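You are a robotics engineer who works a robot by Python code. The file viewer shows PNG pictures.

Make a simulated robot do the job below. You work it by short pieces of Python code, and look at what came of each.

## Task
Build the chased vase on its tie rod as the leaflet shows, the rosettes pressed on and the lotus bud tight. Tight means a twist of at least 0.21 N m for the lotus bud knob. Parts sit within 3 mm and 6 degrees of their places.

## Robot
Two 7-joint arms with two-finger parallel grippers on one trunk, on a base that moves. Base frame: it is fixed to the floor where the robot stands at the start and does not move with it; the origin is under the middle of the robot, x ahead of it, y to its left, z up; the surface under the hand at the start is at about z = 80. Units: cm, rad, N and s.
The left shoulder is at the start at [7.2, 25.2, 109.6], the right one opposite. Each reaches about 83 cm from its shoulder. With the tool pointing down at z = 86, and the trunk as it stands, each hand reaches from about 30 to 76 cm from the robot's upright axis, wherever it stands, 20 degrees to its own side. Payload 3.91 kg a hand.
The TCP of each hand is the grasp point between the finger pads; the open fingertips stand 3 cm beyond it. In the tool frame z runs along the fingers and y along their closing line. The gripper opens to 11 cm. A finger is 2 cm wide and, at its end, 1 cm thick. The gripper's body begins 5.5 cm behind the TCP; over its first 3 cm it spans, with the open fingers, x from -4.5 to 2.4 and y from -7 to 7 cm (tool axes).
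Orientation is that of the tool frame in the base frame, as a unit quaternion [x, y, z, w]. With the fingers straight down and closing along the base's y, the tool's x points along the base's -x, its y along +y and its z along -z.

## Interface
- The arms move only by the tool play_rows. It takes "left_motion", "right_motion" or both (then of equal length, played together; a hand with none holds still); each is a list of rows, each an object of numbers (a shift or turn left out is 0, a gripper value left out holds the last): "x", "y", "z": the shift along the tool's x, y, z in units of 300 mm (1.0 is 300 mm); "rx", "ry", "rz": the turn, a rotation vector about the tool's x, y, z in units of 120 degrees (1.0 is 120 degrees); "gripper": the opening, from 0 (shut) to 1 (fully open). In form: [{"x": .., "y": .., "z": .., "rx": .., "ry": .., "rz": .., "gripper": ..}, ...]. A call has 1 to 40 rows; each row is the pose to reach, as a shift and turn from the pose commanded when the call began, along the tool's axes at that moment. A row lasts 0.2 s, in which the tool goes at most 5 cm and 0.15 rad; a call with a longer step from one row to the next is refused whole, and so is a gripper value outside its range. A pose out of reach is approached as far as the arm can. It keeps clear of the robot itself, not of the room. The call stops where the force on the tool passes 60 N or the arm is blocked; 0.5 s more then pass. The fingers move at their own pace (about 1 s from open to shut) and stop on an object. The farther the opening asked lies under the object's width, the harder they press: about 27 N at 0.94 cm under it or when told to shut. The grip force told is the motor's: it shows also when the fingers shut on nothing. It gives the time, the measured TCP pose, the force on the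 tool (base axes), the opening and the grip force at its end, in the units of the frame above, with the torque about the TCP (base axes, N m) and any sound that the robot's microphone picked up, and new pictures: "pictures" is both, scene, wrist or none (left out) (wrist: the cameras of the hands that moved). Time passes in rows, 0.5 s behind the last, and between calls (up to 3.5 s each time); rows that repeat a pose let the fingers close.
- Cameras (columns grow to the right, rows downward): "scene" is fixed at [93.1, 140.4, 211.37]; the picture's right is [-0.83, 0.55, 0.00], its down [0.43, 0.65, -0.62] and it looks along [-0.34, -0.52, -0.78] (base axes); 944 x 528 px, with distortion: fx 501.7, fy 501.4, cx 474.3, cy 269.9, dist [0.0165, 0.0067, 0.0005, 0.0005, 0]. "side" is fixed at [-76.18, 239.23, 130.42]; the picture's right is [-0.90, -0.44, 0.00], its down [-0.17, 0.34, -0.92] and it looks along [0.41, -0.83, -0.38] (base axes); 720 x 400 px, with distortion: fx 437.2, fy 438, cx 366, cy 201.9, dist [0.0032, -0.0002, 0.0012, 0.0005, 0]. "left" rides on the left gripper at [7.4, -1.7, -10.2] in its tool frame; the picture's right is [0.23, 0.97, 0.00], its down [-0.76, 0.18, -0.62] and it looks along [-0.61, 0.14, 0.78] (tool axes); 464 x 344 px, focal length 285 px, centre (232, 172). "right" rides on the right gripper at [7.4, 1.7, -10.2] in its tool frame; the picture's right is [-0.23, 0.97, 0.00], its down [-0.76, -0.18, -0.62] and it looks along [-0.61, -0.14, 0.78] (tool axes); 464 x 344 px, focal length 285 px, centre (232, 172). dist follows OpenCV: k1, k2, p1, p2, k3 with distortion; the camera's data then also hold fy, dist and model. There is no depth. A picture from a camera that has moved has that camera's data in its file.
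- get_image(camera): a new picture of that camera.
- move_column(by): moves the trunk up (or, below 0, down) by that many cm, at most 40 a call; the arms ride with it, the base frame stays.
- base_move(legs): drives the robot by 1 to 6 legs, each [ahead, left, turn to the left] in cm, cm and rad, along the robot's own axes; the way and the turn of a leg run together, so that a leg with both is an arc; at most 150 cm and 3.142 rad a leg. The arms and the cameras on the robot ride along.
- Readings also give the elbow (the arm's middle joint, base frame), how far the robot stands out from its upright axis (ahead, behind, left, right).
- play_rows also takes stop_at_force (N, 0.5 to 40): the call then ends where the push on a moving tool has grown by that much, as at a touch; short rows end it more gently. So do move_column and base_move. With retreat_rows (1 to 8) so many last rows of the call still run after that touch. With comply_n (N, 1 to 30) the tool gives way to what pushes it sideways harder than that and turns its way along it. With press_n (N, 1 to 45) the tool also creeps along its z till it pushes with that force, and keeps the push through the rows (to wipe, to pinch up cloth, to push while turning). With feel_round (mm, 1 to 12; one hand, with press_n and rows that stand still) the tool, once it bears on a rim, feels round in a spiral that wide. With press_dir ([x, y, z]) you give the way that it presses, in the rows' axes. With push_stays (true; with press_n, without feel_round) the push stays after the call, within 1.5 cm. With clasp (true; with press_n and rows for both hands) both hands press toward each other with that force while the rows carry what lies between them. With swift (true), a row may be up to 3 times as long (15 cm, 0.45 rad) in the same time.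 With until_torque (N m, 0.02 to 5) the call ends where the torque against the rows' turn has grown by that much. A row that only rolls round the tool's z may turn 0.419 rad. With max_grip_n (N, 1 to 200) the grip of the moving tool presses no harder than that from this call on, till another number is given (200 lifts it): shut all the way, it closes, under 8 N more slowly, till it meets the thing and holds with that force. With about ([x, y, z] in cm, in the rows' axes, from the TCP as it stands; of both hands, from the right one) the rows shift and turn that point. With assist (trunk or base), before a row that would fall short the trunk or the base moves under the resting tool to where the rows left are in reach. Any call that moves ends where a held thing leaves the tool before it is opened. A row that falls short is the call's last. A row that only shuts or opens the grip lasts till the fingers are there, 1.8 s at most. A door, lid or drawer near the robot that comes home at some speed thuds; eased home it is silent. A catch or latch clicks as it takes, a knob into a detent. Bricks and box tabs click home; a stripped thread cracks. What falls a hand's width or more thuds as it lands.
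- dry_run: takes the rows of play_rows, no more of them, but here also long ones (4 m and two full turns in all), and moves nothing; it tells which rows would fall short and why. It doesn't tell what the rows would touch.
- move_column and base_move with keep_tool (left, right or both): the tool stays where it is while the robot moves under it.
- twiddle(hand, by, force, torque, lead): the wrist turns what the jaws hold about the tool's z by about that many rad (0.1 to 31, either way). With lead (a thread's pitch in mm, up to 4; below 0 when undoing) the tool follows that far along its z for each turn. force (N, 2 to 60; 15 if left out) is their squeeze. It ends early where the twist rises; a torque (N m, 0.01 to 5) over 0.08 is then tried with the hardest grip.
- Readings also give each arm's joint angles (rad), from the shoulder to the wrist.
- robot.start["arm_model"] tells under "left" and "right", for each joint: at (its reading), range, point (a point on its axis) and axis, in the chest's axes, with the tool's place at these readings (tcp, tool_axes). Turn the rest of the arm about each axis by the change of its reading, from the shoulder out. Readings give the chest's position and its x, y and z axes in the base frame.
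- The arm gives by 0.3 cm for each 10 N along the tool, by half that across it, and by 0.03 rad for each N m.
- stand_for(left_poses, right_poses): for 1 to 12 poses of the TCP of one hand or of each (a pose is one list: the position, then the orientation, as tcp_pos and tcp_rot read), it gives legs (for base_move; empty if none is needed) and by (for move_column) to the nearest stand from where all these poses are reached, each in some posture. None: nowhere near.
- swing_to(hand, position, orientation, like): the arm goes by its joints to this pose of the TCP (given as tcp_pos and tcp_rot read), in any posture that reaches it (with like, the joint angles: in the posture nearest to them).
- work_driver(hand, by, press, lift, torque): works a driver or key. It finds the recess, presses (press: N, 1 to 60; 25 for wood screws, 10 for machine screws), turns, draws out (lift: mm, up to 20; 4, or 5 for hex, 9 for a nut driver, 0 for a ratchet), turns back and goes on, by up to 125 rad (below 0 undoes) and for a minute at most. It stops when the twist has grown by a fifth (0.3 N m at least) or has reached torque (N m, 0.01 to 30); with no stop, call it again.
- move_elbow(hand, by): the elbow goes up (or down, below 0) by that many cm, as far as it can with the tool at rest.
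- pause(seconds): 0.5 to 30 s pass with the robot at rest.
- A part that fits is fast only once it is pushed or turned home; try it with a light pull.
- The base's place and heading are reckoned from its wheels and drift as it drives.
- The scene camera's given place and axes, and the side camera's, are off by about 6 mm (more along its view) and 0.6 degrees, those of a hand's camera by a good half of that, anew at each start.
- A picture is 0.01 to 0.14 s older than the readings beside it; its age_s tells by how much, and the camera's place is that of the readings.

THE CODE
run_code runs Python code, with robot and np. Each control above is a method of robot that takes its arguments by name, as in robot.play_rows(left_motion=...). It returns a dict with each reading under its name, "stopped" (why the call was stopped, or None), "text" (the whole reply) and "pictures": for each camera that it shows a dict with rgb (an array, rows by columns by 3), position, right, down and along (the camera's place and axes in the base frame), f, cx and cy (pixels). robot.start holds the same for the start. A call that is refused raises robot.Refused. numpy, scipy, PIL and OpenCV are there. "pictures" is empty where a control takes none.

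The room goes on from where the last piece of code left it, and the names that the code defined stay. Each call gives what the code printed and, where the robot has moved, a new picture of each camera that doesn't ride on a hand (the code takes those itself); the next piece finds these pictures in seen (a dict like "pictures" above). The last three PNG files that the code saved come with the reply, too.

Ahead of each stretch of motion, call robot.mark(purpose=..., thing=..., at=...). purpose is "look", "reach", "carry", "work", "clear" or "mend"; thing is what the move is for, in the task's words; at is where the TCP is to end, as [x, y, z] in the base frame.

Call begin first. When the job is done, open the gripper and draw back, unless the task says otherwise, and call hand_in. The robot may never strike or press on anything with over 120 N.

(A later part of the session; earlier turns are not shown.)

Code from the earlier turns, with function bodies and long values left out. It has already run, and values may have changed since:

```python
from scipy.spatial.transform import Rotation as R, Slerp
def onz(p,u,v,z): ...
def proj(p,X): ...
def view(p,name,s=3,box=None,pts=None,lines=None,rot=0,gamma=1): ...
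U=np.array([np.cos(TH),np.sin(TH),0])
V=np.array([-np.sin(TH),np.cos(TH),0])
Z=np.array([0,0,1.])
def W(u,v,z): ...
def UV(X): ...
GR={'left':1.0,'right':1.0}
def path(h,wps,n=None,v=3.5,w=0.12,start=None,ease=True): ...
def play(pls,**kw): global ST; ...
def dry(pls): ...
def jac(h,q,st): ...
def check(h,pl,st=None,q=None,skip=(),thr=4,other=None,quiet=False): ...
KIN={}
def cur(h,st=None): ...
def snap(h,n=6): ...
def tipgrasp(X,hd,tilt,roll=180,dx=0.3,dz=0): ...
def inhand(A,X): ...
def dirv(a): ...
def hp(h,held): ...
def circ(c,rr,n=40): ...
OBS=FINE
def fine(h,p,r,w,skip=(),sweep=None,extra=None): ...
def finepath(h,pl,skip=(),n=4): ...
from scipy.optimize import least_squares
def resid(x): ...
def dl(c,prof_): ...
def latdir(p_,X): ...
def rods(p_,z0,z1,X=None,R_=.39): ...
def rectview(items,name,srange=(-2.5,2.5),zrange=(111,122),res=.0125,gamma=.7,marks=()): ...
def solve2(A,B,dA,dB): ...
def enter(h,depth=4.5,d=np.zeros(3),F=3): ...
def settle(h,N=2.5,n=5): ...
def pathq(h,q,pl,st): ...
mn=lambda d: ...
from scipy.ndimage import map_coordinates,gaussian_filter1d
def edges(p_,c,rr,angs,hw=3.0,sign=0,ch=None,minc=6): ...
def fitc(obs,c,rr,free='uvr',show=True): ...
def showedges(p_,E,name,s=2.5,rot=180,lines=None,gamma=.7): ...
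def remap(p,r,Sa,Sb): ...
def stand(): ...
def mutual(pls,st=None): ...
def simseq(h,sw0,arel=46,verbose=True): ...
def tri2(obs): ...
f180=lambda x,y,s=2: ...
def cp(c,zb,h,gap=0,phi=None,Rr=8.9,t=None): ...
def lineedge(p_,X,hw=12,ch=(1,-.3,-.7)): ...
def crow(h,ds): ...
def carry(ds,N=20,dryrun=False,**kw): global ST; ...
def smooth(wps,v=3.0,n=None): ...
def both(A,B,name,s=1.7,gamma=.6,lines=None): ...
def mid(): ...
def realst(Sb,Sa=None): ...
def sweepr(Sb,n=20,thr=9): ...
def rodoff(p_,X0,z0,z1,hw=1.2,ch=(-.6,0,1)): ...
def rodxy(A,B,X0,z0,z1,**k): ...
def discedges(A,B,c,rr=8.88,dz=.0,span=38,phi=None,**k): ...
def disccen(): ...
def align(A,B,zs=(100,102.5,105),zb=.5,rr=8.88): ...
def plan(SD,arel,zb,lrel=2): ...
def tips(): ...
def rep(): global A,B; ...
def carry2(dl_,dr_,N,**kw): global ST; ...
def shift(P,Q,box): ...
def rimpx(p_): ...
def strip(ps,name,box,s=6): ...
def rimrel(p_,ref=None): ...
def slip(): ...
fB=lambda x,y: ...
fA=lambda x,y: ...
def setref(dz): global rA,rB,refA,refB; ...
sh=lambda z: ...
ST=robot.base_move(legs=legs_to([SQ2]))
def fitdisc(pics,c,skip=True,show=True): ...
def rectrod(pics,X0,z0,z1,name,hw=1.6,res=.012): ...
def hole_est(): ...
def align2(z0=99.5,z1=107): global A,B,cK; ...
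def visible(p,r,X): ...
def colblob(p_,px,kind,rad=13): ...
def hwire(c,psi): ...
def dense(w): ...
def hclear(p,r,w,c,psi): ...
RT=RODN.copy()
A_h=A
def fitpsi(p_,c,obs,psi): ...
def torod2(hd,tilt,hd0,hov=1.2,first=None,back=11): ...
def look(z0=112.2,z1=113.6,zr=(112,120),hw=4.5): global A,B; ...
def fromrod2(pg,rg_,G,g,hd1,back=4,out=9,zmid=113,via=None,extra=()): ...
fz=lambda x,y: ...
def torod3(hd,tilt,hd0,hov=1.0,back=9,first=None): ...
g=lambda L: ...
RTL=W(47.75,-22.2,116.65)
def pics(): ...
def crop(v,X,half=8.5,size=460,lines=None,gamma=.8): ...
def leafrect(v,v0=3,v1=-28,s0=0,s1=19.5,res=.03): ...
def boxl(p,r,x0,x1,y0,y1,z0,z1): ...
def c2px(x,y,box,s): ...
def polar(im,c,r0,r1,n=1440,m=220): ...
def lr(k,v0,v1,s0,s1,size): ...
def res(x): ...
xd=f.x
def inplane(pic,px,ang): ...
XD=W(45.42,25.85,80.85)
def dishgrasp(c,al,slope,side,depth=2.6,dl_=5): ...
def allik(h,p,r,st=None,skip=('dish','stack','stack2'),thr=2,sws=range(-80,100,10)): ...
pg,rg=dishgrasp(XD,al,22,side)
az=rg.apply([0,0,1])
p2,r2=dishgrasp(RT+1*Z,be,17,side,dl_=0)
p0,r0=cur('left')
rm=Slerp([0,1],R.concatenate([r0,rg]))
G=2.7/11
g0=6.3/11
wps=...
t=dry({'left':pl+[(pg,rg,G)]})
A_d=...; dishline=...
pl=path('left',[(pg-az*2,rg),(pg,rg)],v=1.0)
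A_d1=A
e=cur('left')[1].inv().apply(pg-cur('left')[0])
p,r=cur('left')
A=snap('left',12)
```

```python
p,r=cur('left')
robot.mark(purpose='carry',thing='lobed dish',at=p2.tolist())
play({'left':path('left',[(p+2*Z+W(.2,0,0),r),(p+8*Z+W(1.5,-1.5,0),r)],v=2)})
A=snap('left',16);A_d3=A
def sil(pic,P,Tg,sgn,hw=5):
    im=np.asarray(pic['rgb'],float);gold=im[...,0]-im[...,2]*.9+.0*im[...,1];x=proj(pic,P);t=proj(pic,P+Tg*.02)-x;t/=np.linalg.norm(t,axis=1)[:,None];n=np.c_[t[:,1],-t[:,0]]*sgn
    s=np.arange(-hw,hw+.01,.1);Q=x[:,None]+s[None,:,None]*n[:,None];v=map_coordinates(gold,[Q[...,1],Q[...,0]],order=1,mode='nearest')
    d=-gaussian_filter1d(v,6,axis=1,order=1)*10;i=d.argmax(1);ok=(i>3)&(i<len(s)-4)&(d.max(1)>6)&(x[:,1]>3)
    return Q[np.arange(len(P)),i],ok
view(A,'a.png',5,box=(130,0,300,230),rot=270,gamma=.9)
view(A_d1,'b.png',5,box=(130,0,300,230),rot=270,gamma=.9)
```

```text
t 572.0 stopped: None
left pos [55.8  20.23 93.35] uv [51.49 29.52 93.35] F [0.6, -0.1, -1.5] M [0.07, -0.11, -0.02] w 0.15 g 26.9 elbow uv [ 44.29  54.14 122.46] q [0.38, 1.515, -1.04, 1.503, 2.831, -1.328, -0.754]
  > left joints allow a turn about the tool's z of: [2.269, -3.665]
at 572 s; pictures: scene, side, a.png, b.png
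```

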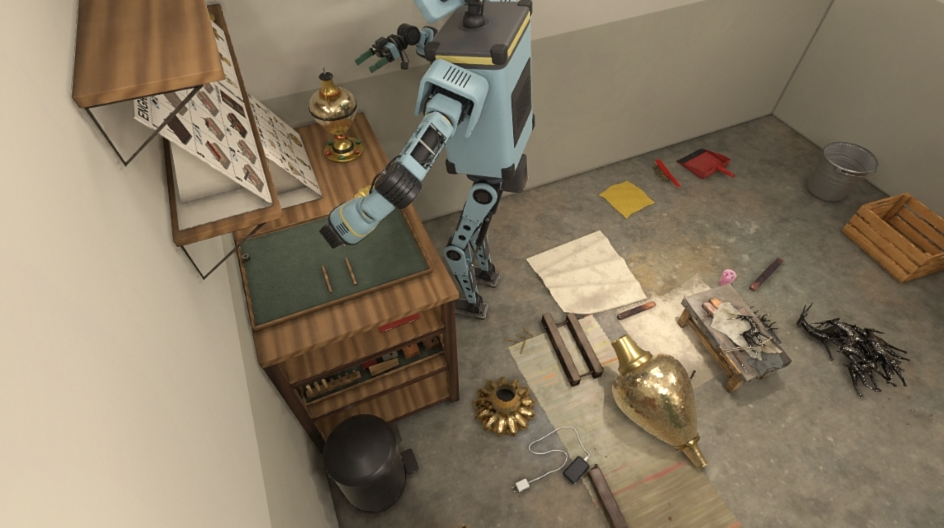

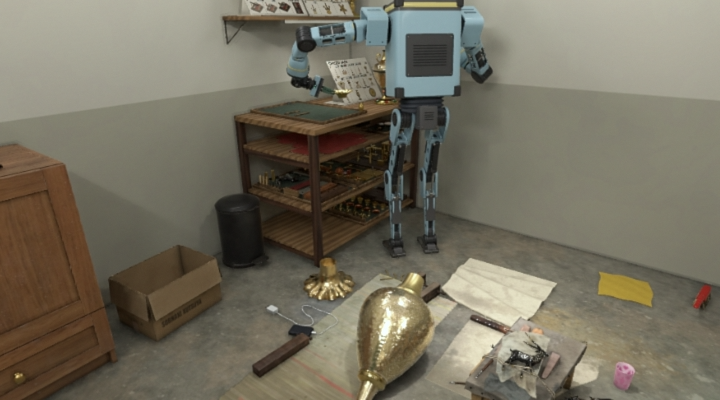

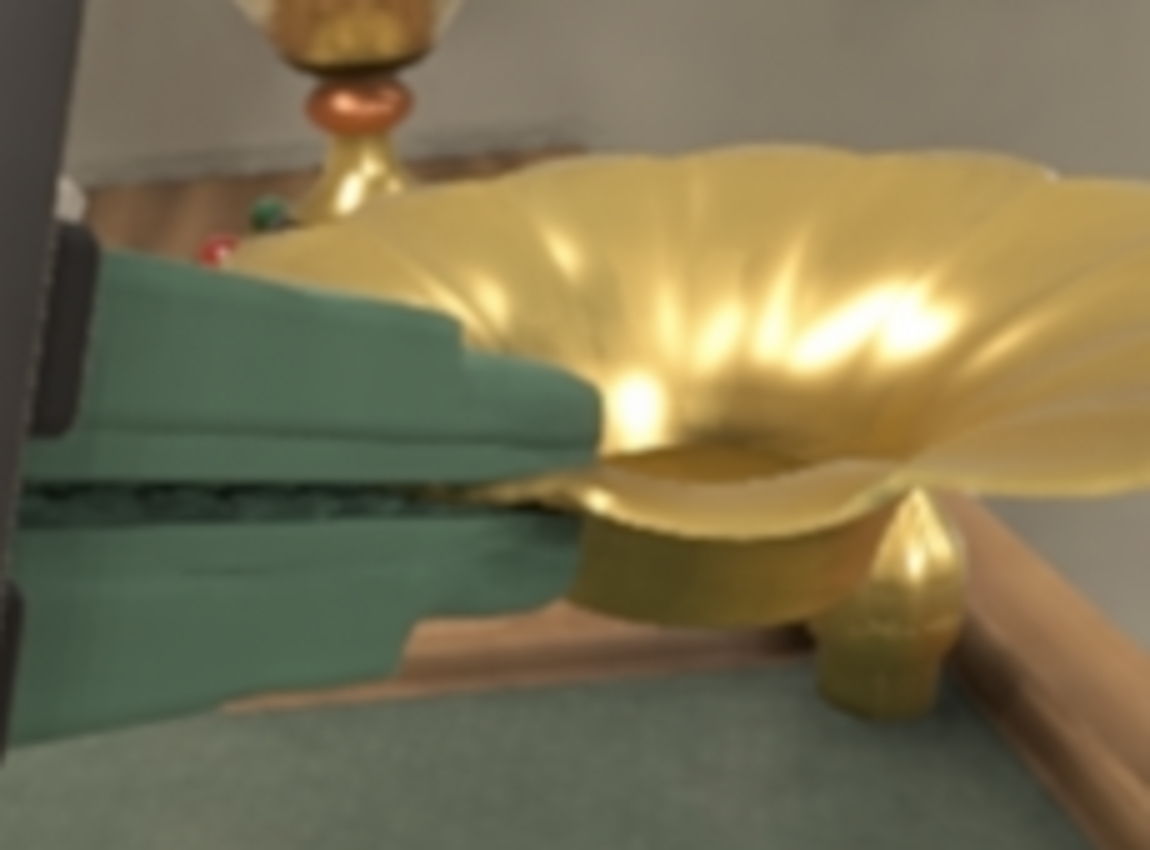

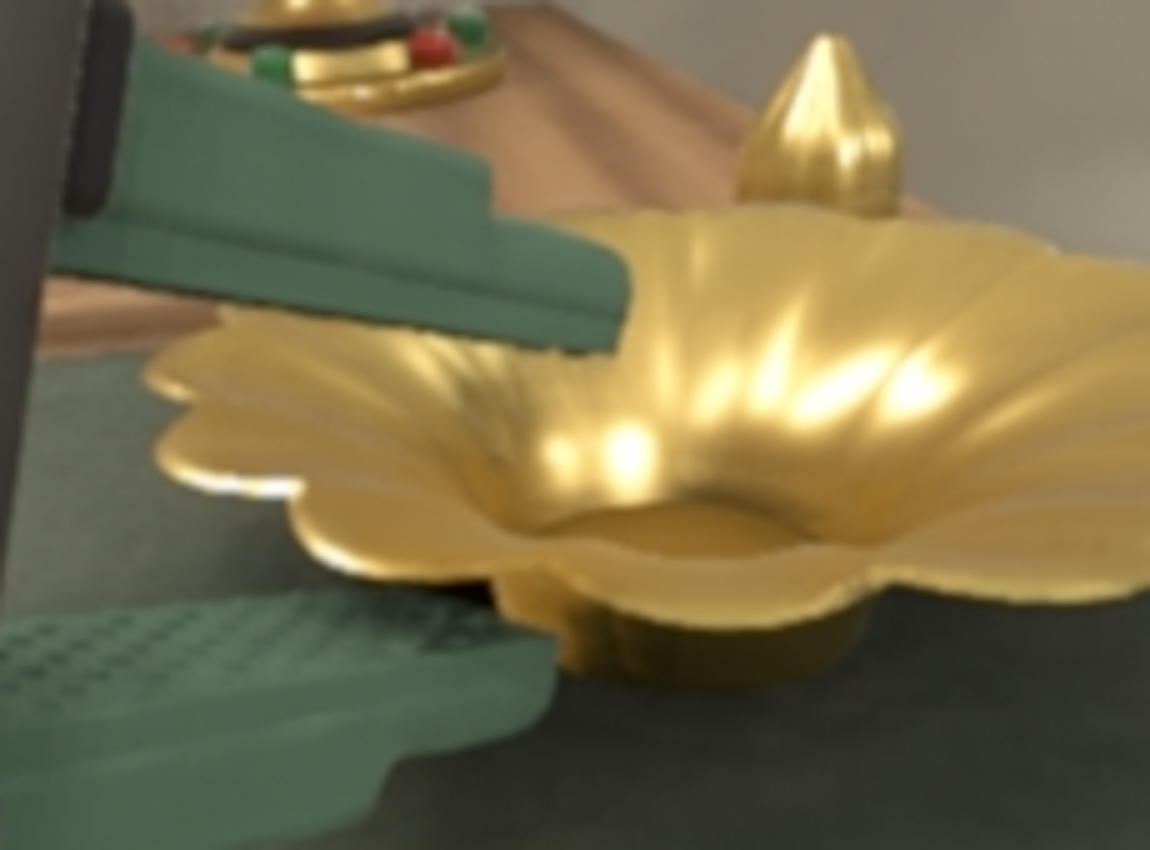

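```python
def c270(x,y,box,s): 
    H=(box[3]-box[1])*s;return np.array([box[0]+y/s-.5,box[1]+(H-x)/s-.5])
bx=(130,0,300,230)
FT=[((880,582),(908,478),3.5,1),((560,570),(575,492),3.5,.3),((720,628),(735,540),3.45,0),((1040,603),(1060,496),3.45,0),((1058,256),(1056,177),3.6,1),((870,218),(862,155),3.6,.5),((672,213),(672,160),3.6,.4),((770,203),(775,143),3.6,0),((690,502),(712,447),.3,0),((720,688),(715,627),0,0)]
P0=np.array([onz(A_d1,*c270(*a,bx,5),80.85+z) for a,b,z,w in FT])-XD;print(np.c_[np.hypot(P0[:,0],P0[:,1]),P0[:,2]].round(2).T)
Q0=np.array([c270(*b,bx,5) for a,b,z,w in FT]);wv=np.array([[1,w+.02] for a,b,z,w in FT])
Rl=A_d3['tr']*A_d1['tr'].inv();c0=A_d3['tp']+Rl.apply(XD-A_d1['tp']);piv=5.6*dirv(48.3)+3.3*Z
def pose(x):
    Rr=R.from_rotvec(np.radians(x[3])*dirv(48.3)+np.radians(x[4])*dirv(138.3)+np.radians(x[5])*Z)
    return c0+Rl.apply(piv+x[0]*dirv(48.3)+x[1]*dirv(138.3)+x[2]*Z-Rr.apply(piv)),Rl*Rr
def rs(x):
    c,Rr=pose(x);return np.r_[((proj(A_d3,c+Rr.apply(P0))-Q0)*wv).ravel()/.4,(x[0]+.25)/.15,x[1]/.15,x[5]/1.5]
f=least_squares(rs,np.zeros(6));print(f.x,f.fun.round(1),np.sqrt(np.diag(np.linalg.inv(f.jac.T@f.jac))))
cd,Rd=pose(f.x);held=inhand(A_d3,cd);RH=A_d3['tr'].inv()*Rd;print(held,np.degrees(Rd.as_rotvec()))
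view(A_d3,'a.png',5,box=bx,rot=270,gamma=.9,lines=dishline(cd,xd[4],Rd))
```

```text
[[6.08 6.02 6.69 6.61 5.82 6.   5.82 6.49 2.27 2.24]
 [3.5  3.5  3.45 3.45 3.6  3.6  3.6  3.6  0.3  0.  ]]
[-0.08  0.11  0.67  2.12  1.3   1.5 ] [ 3.   0.3  0.  -0.6 -1.6 -0.1 -0.7 -0.1 -0.4 -0.7 -0.8 -0.4  0.2  1.9  1.4  0.1  0.2  0.1 -1.4 -0.3  1.1  0.7  1. ] [0.08 0.03 0.05 0.25 0.16 0.14]
[0.04 0.78 7.82] [0.78 2.06 1.43]
at 572 s; pictures: a.png
```

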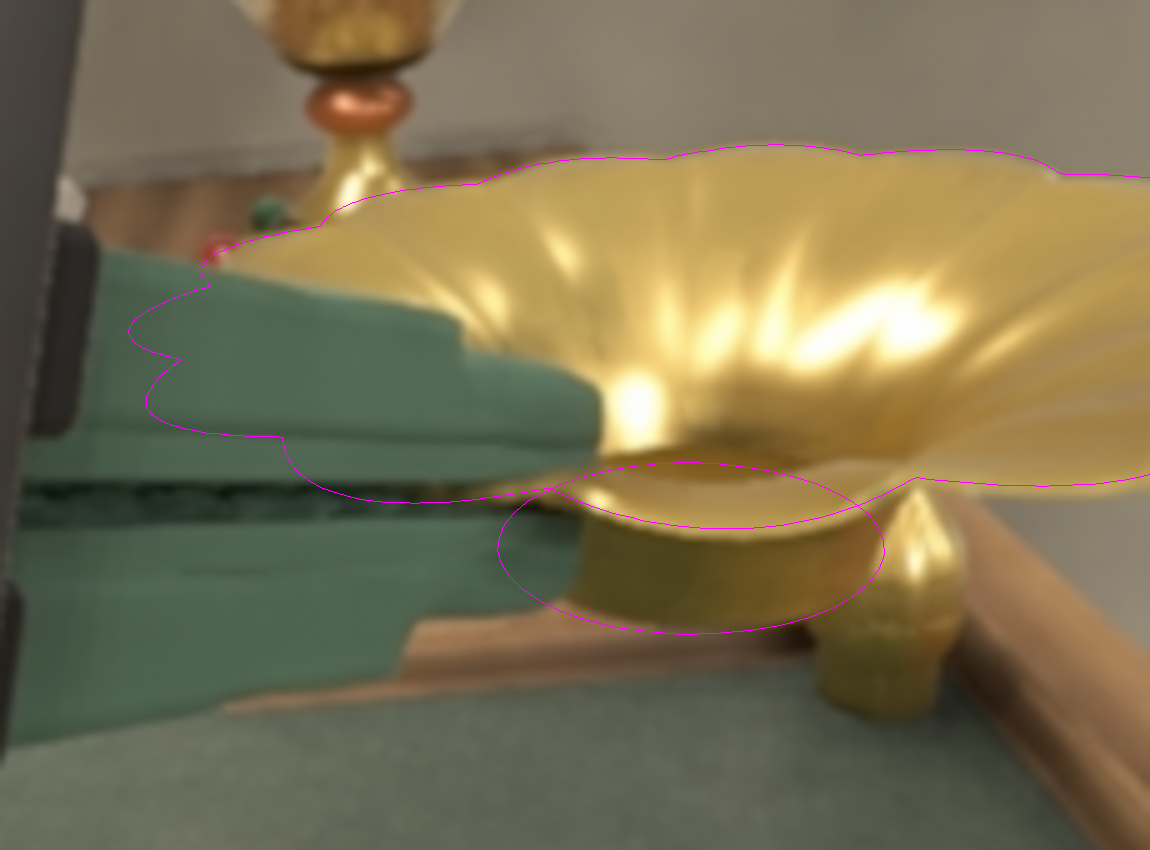

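```python
OBS.pop('dish',None)
rt_=R.from_euler('z',1.9,degrees=True)*RH.inv();p,r=cur('left')
cs=[W(48,18,102),W(49,3,115),RTL+W(.4,8,3.2),RTL+W(.05,1,1.7),RTL+1.0*Z]
pl=path('left',[(x-rt_.apply(held),rt_) for x in cs],v=3.6);check('left',pl,thr=6);t=dry({'left':pl+[(pl[-1][0]-4.5*Z,rt_,None)]});print(t,len(pl))
if t.startswith('every'):
    play({'left':pl})
    A=snap('left',12);B=snap('right',12);print(UV(hp('left',held)))
    rectview([A,B],'a.png',srange=(-7.5,7.5),zrange=(111,123),res=7.5/360)
    print(rods(A,113.6,115),rods(B,113.7,114.4))
    cd=hp('left',held);Rd=cur('left')[1]*RH
    view(B,'b.png',5,box=(170,60,340,200),rot=180,gamma=.8,lines=dishline(cd,xd[4],Rd))
```

```text
left n 19 err 0.03 0.000 q [ 1.4   0.54 -0.93  1.25  2.11 -1.24  0.55] margin 0.02 j5 dq 0.16 elb [ 52.  23. 119.] {'shelf': (3.8, 'wrist', 10)}
every row is in reach 19
t 576.2 stopped: None
left pos [ 48.8 -25.7 121.5] uv [ 52.49 -16.93 121.5 ] F [-0.4, 0.4, -1.0] M [0.08, -0.09, 0.01] w 0.14 g 26.9 elbow uv [ 52.25  23.37 118.41] q [1.386, 0.536, -0.881, 1.26, 2.086, -1.262, 0.56]
  > left joints allow a turn about the tool's z of: [3.665, -2.793]
[ 48.02 -22.18 117.73]
(np.float64(0.02), np.float64(0.36)) (np.float64(0.05), np.float64(0.36))
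at 576 s; pictures: scene, side, a.png, b.png
```

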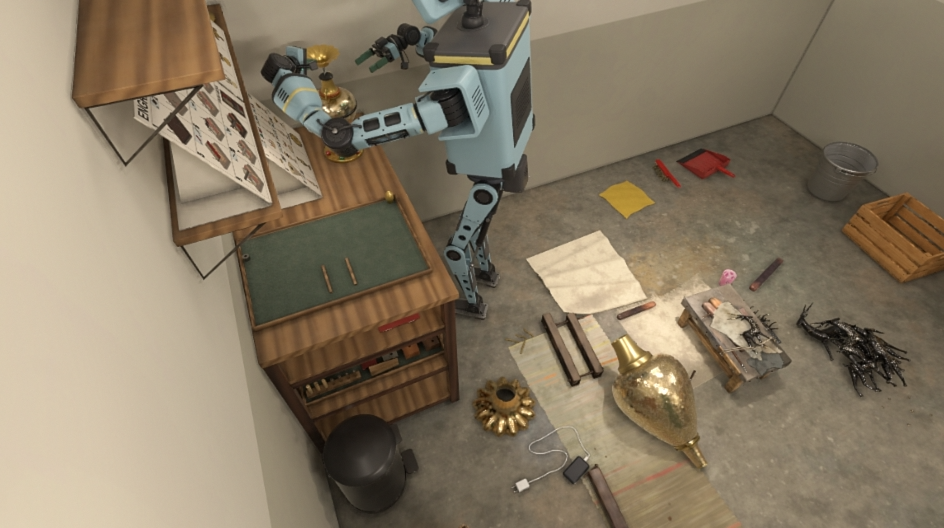

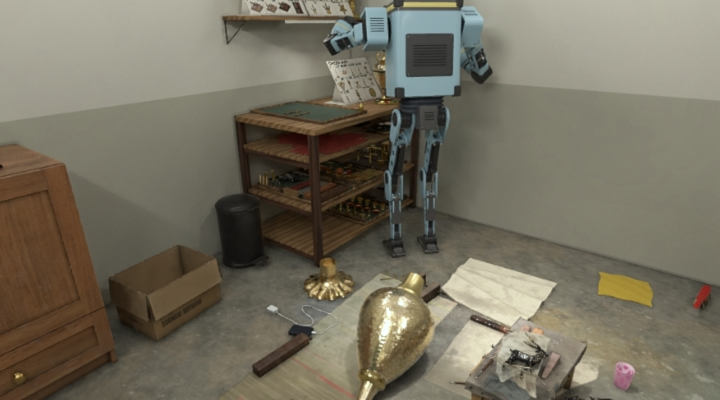

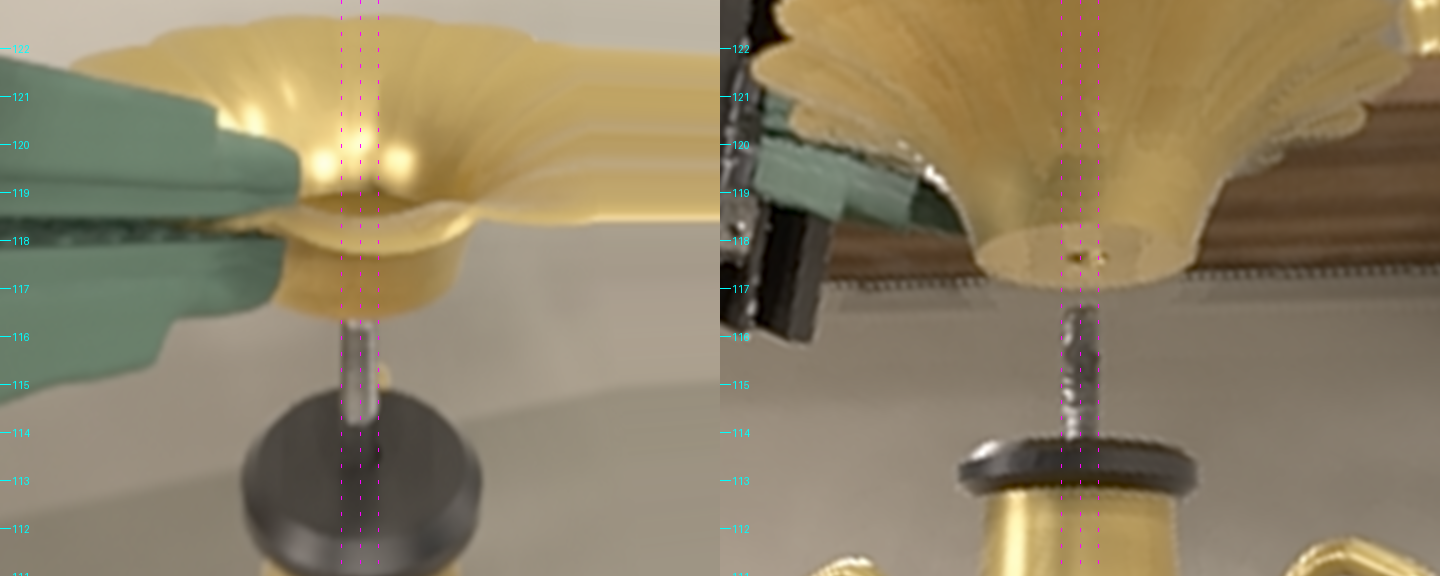

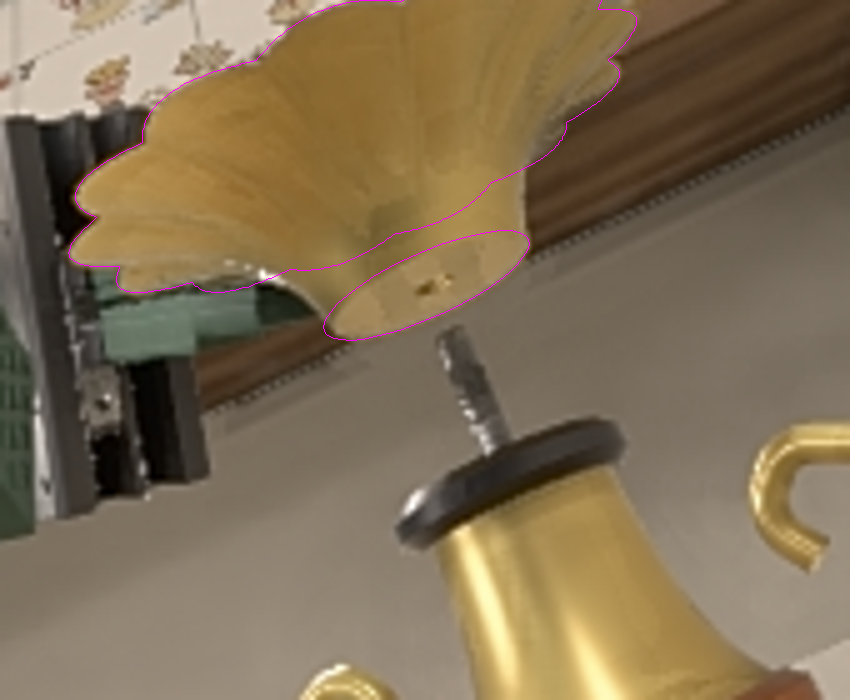

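```python
def dishA(A):
    cd=hp('left',held);az_=np.degrees(np.arctan2((A['position']-cd)@V,(A['position']-cd)@U))
    E=edges(A,cd,2.3,az_+np.arange(-35,75,4),hw=3,sign=1,ch=[-.3,0,1],minc=3);q=UV(cd);e,fw=latdir(A,RT)
    def rs(x):
        cc=cd+x[0]*e+x[1]*Z;o=[]
        for a,px,_ in E:
            X=onz(A,*px,cc[2]);k=X-cc;k/=np.linalg.norm(k);x0=proj(A,cc+k*2.3)[0];t=proj(A,cc+k*2.3+np.cross(Z,k)*.05)[0]-x0;t/=np.linalg.norm(t);o.append((px-x0)@[t[1],-t[0]])
        return o
    f=least_squares(rs,[0,0],loss='soft_l1',f_scale=.25);print('n',len(E),f.x,np.median(np.abs(f.fun)));return float((cd+f.x[0]*e-RT)@e)
sA=dishA(A);print(sA)
p,r=cur('left');d=solve2(A,B,0.0-sA,-.10);print(UV(d))
play({'left':path('left',[(p+d-.7*Z,r)],n=4)})
A=snap('left',12);B=snap('right',12);print(UV(hp('left',held)))
rectview([A,B],'a.png',srange=(-4.5,4.5),zrange=(112,120),res=4.5/360)
print(rods(A,114.3,115.2),rods(B,113.9,114.5),dishA(A))
```

```text
n 28 [0.04 0.01] 0.24792308476937489
-0.19993210295629546
[-0.19  0.08  0.  ]
t 577.3 stopped: None
left pos [ 48.71 -25.58 120.86] uv [ 52.38 -16.82 120.86] F [0.4, 0.1, -1.7] M [0.06, -0.08, -0.03] w 0.18 g 27.4 elbow uv [ 52.5   23.61 118.13] q [1.37, 0.539, -0.881, 1.272, 2.082, -1.253, 0.555]
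  > left joints allow a turn about the tool's z of: [3.665, -2.793]
[ 47.86 -22.12 117.11]
n 28 [ 0.03 -0.  ] 0.2157581981703726
(np.float64(0.025), np.float64(0.36)) (np.float64(0.06), np.float64(0.36)) -0.04208638302871383
at 577 s; pictures: scene, side, a.png
```

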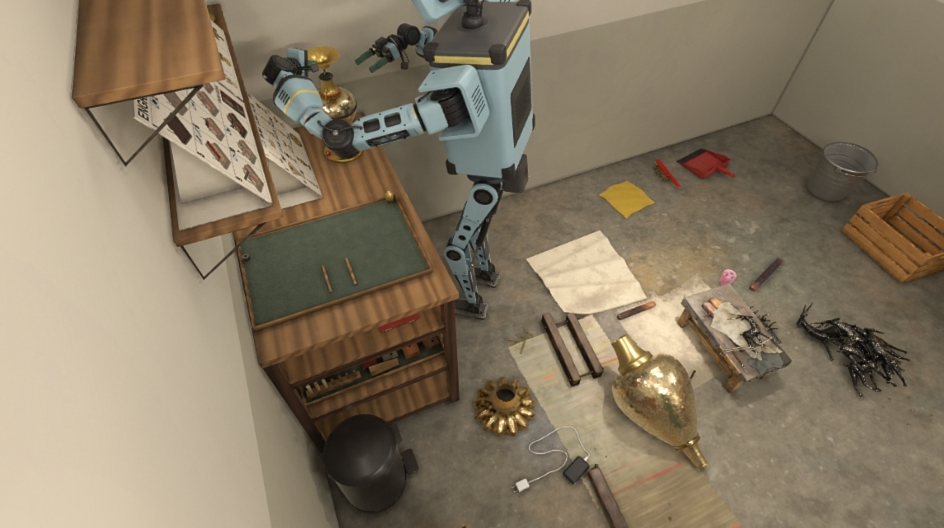

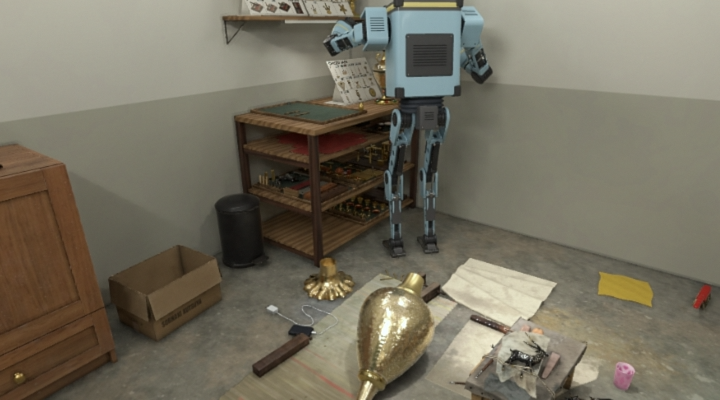

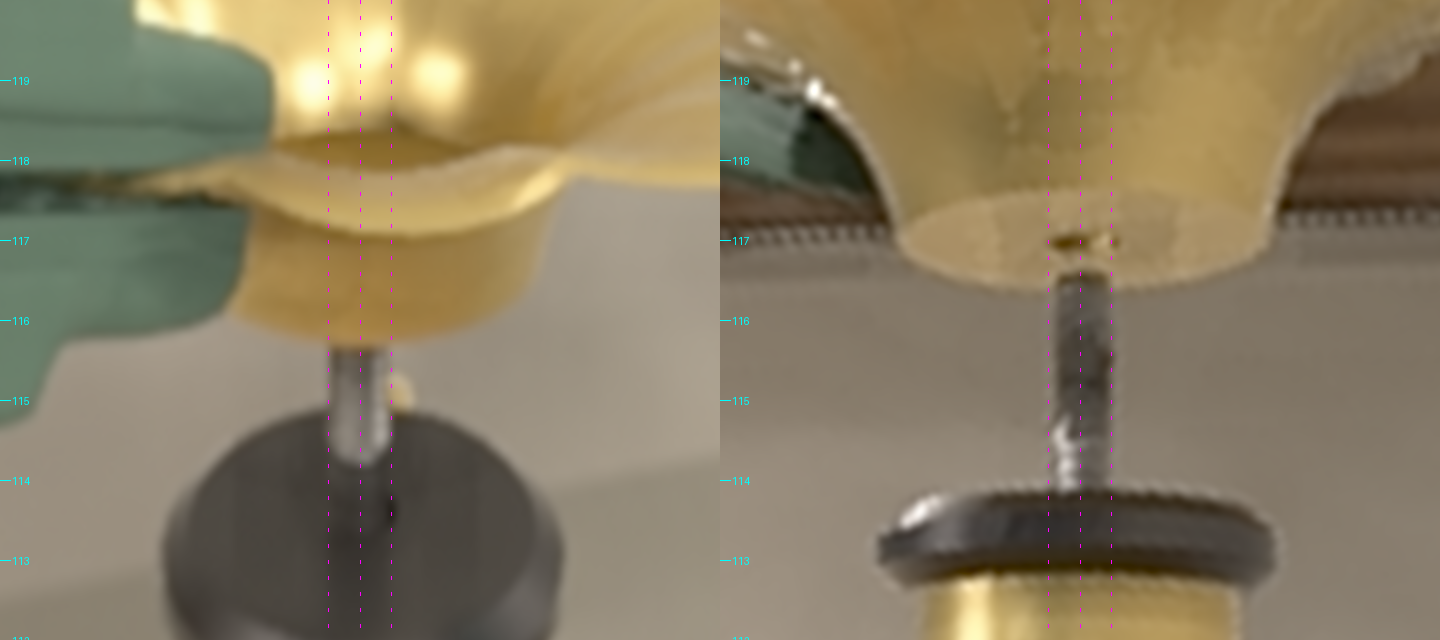

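```python
A=enter('left',3.2,d=solve2(A,B,.06,-.01),F=2.5)
if ST['stopped'] is None: A=settle('left',2)
B=snap('right',8)
rectview([A,B],'a.png',srange=(-7.5,7.5),zrange=(109,121),res=7.5/360);view(B,'b.png',2,rot=180,gamma=.8)
Rd=cur('left')[1]*RH;print(np.degrees(Rd.as_rotvec()))
```

```text
t 579.0 stopped: stopped in row 6 (left hand): the force on the tool changed by as much as was asked; the commanded pose now lies on the row's line, as far along as the tool got
left pos [ 48.58 -25.56 120.15] uv [ 52.25 -16.83 120.15] F [0.0, -0.7, -1.5] M [0.08, -0.11, 0.05] w 0.16 g 27.3 elbow uv [ 52.25  23.41 117.37] q [1.358, 0.541, -0.88, 1.279, 2.077, -1.246, 0.55]
  > left joints allow a turn about the tool's z of: [3.491, -2.793]
  > stopped in row 6 (left hand): the force on the tool changed by as much as was asked; the commanded pose now lies on the row's line, as far along as the tool got
held at [ 47.85 -22.06 116.42]
[-0.31  0.22  2.06]
at 579 s; pictures: scene, side, a.png, b.png
```

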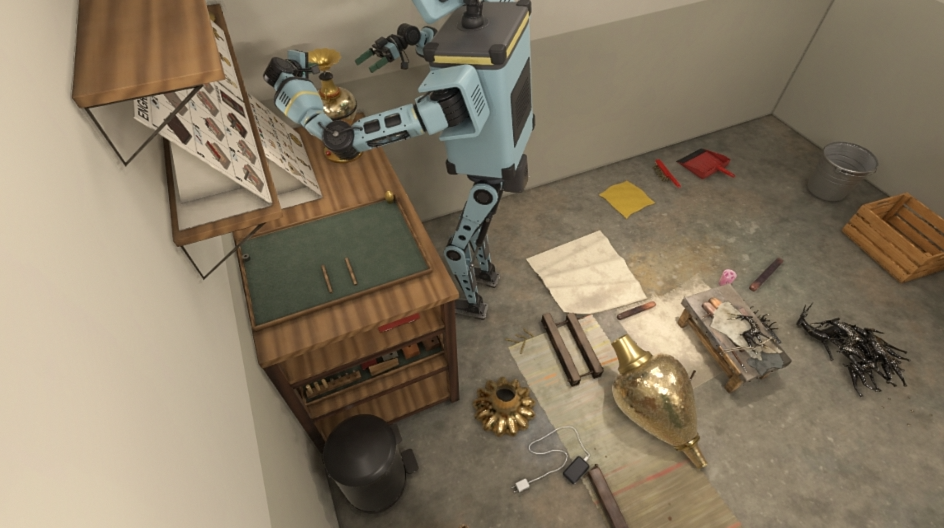

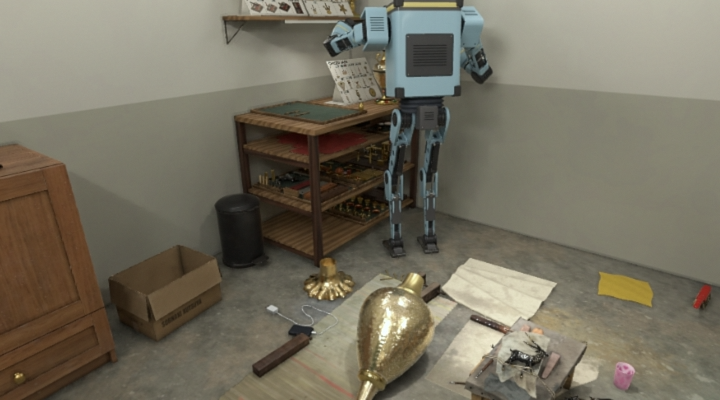

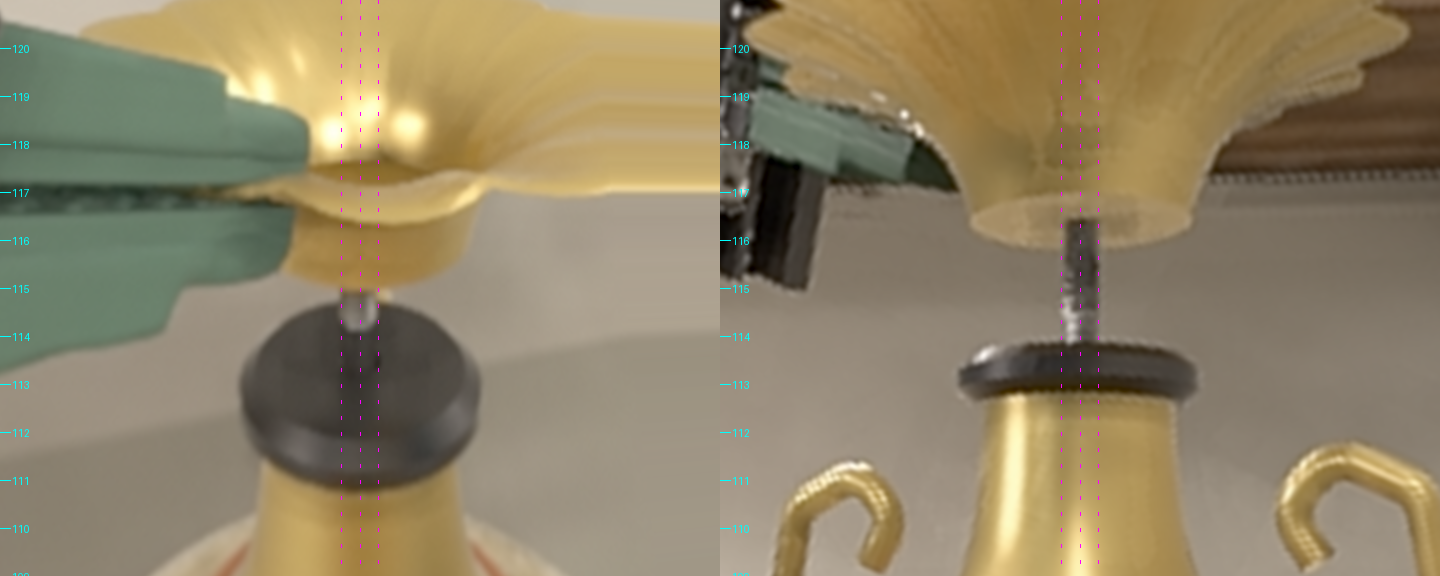

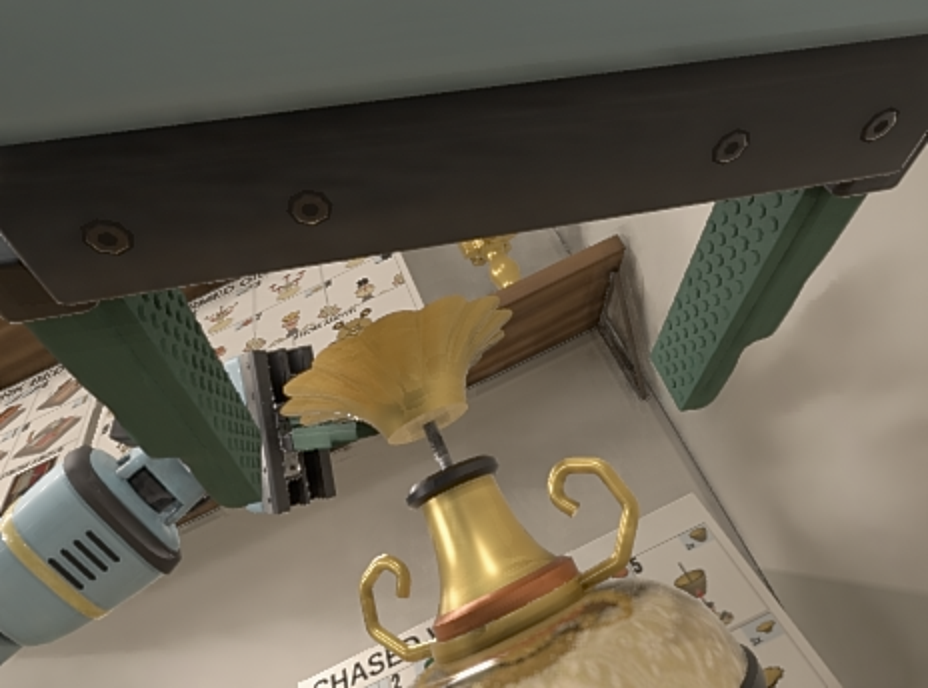

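```python
p,r=cur('left')
play({'left':[(p-z*Z,r,None) for z in(.2,.45,.8,1.3,1.8,2.3,2.65)]},stop_at_force=3.5);A=snap('left',4);print(UV(hp('left',held)))
if ST['stopped'] is None: A=settle('left',2)
B=snap('right',8)
rectview([A,B],'a.png',srange=(-7.5,7.5),zrange=(109,121),res=7.5/360);view(B,'b.png',2,rot=180,gamma=.8)
Rd=cur('left')[1]*RH;print(np.degrees(Rd.as_rotvec()))
```

```text
t 580.8 stopped: None
left pos [ 48.62 -25.49 117.51] uv [ 52.28 -16.75 117.51] F [0.0, -1.0, -1.5] M [0.05, -0.09, 0.04] w 0.16 g 27.1 elbow uv [ 52.26  23.85 116.35] q [1.309, 0.541, -0.878, 1.278, 2.068, -1.232, 0.508]
  > left joints allow a turn about the tool's z of: [3.491, -2.793]
[ 47.81 -22.02 113.81]
t 582.0 stopped: None
left pos [ 48.68 -25.53 117.35] uv [ 52.34 -16.78 117.35] F [1.9, -0.2, 1.5] M [-0.02, -0.01, 0.11] w 0.16 g 27.1 elbow uv [ 52.05  23.77 115.81] q [1.3, 0.543, -0.874, 1.283, 2.066, -1.225, 0.506]
  > left joints allow a turn about the tool's z of: [3.491, -2.793]
held at [ 47.75 -22.09 113.71]
[-0.53  0.45  2.15]
at 582 s; pictures: scene, side, a.png, b.png
```

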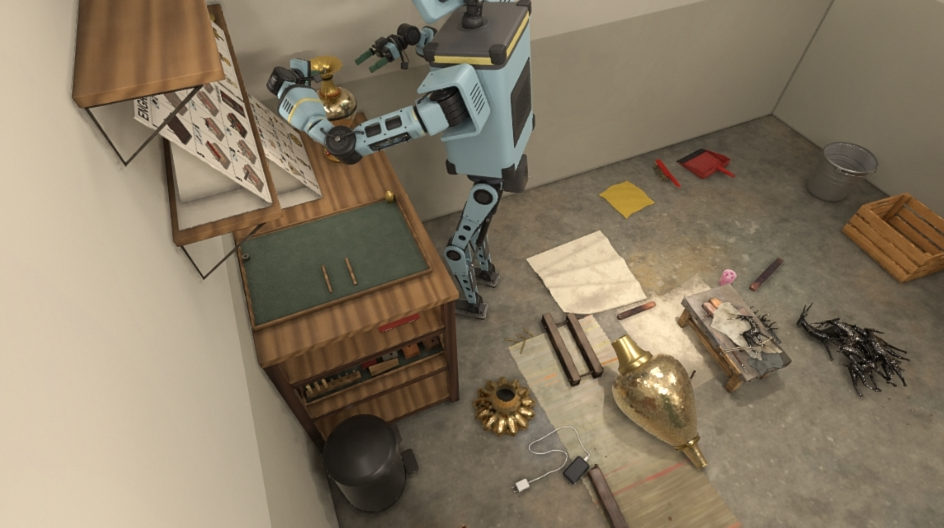

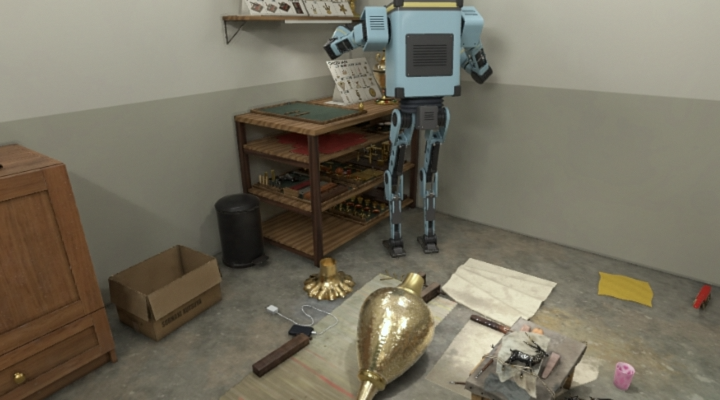

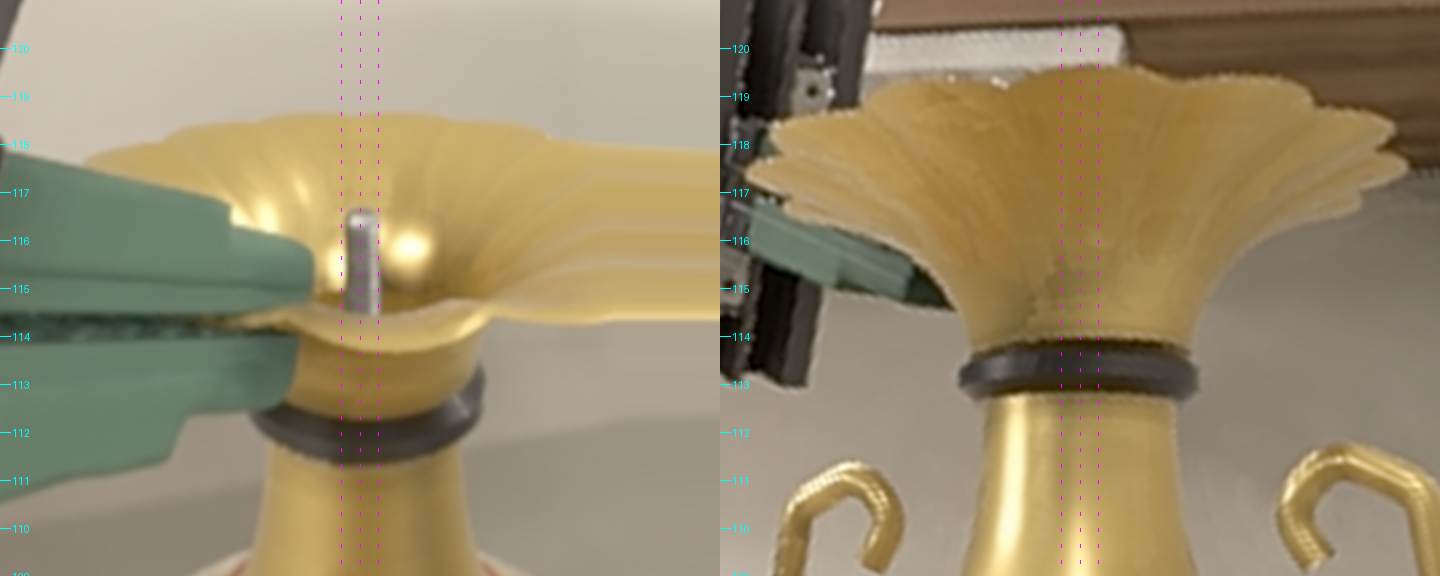

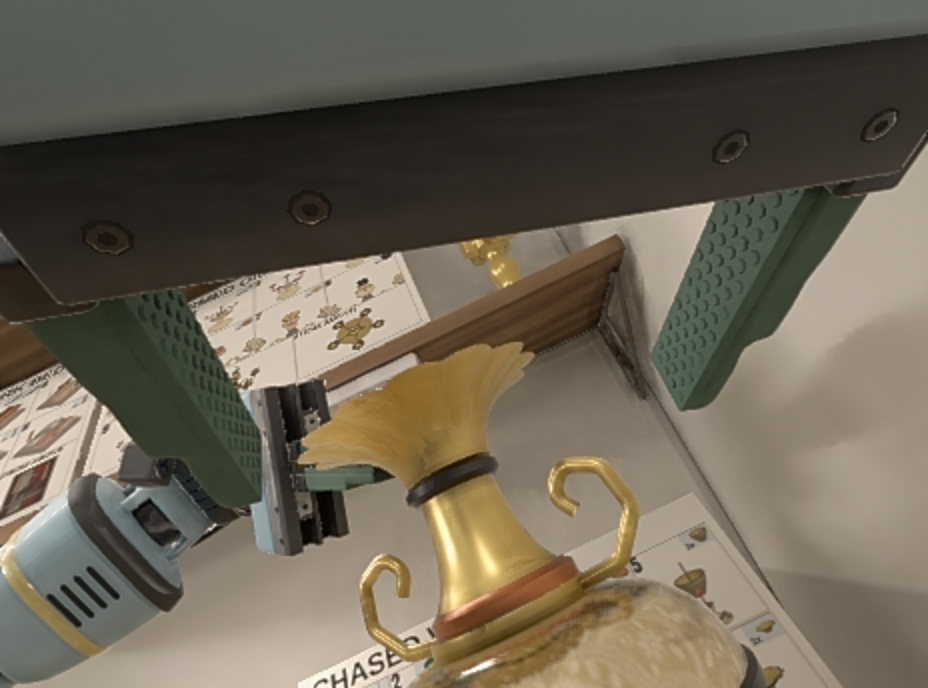

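```python
XS=W(92.85,23,80.85);SP=[(.97,0),(.97,1.42),(.44,1.42)]
print(KIN['left']['D'][[0,-1]],KIN['left']['wl'],ST['trunk travel left (down, up)'])
for tilt in(30,40,45,50,55):
  for hd in(-15,0,10):
    pg,rg=tipgrasp(XS+.45*Z,hd,tilt,0,.3)
    w=pg+rg.apply(KIN['left']['wl']);sh=jac('left',ST['left_joint angles'],ST)[3][1]
    o=[x for x in allik('left',pg,rg) if x[2][5]<0 and x[2][4]>-.5 and x[2][2]<.5]
    print(tilt,hd,round(float(np.linalg.norm(w-sh)),1),sorted(fine('left',pg,rg,3.4,skip=('spacer',)).items(),key=lambda x:x[1])[:2],[x[:4] for x in o[:1]])
view(A_h,'a.png',12,box=(185,150,255,200),rot=180,gamma=.8,lines=dl(XS,SP))
```

```text
[25.99 64.28] [ -0.   0. -19.] [-51.2, 0.2]
30 -15 66.9 [('trayrim', -0.05), ('back', 0.24)] []
30 0 66.9 [('trayrim', 0.2), ('back', 0.81)] []
30 10 67.2 [('trayrim', -0.05), ('back', 0.42)] []
40 -15 64.8 [('trayrim', 0.08), ('back', 0.42)] []
40 0 64.7 [('trayrim', 0.41), ('back', 1.0)] []
40 10 65.3 [('trayrim', 0.08), ('back', 0.6)] []
45 -15 64.0 [('trayrim', 0.14), ('back', 0.52)] []
45 0 64.0 [('trayrim', 0.5), ('back', 1.11)] []
45 10 64.5 [('trayrim', 0.16), ('back', 0.71)] []
50 -15 63.5 [('trayrim', 0.2), ('back', 0.64)] []
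50 0 63.4 [('trayrim', 0.57), ('back', 1.23)] []
50 10 64.0 [('trayrim', 0.24), ('back', 0.82)] []
55 -15 63.1 [('trayrim', 0.25), ('back', 0.76)] []
55 0 63.0 [('trayrim', 0.65), ('back', 1.36)] []
55 10 63.7 [('trayrim', 0.31), ('back', 0.95)] []
at 582 s; pictures: a.png
```

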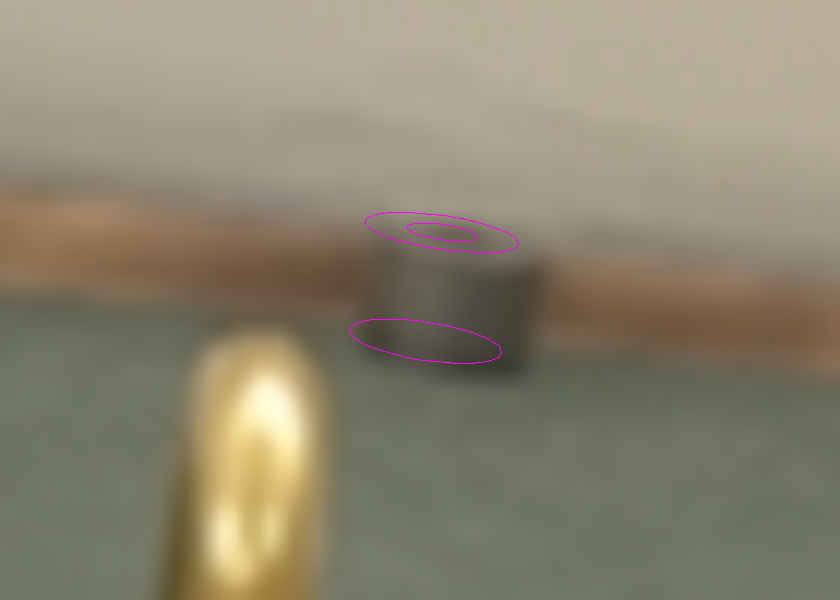

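```python
XS=W(92.6,22.85,80.85);SP=[(1.1,0),(1.1,1.5),(.44,1.5)];OBS['spacer']=(92.6,22.85,1.1,82.4);OBS['stack2']=(47.7,-22.2,6.8,117.1)
p0,r0=cur('left');az0=r0.apply([0,0,1]);g0=2.4/11;G=3.8/11
for tilt in(42,47,52):
    pg,rg=tipgrasp(XS+.45*Z,-3,tilt,0,.3);az=rg.apply([0,0,1]);rm=Slerp([0,1],R.concatenate([r0,rg]));GR['left']=g0
    wps=[(p0-az0*2,r0,g0),(p0-az0*5.5,r0,g0),(W(57,0,117),rm(.22),G),(W(68,17,104),rm(.7),G),(pg-az*10+2*Z,rg,G),(pg-az*4,rg,G)]
    pl=path('left',wps,v=4,w=.125);check('left',pl[3:]+[(pg,rg,G)],thr=5,skip=('stack',));print(tilt,len(pl),dry({'left':pl+[(pg,rg,G),(pg+az*.5,rg,G)]}))
GR['left']=0.0
```

```text
left n 19 err 0.01 0.000 q [ 1.09  0.67 -1.09  0.33  0.95 -0.47  0.55] margin 0.30 j4 dq 0.55 elb [ 51.  29. 111.] {'back': (3.4, 'finger', 18), 'table': (1.6, 'finger', 18), 'shelf': (3.2, 'wrist', 0), 'spacer': (1.7, 'finger', 18)}
42 21 left hand would fall short: row 23 (row 23: the arm is stretched; short by 0.4 cm and 0.0 rad; the last pose is in reach with the trunk moved by -10.0 cm; with assist the robot looks for a place from which the rows are in reach)
left n 19 err 0.02 0.000 q [ 1.03  0.75 -1.15  0.52  0.7  -0.44  0.9 ] margin 0.48 j4 dq 0.44 elb [ 51.  32. 111.] {'back': (3.6, 'finger', 18), 'table': (1.5, 'finger', 18), 'shelf': (3.4, 'wrist', 0), 'spacer': (1.8, 'finger', 18)}
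47 21 every row is in reach
left n 19 err 0.02 0.000 q [ 0.99  0.78 -1.16  0.6   0.41 -0.41  1.21] margin 0.48 j4 dq 0.41 elb [ 50.  34. 110.] {'back': (3.8, 'finger', 18), 'table': (1.2, 'cam', 18), 'shelf': (3.6, 'wrist', 0), 'spacer': (1.8, 'finger', 18)}
52 21 every row is in reach
at 582 s; pictures: scene, side
```

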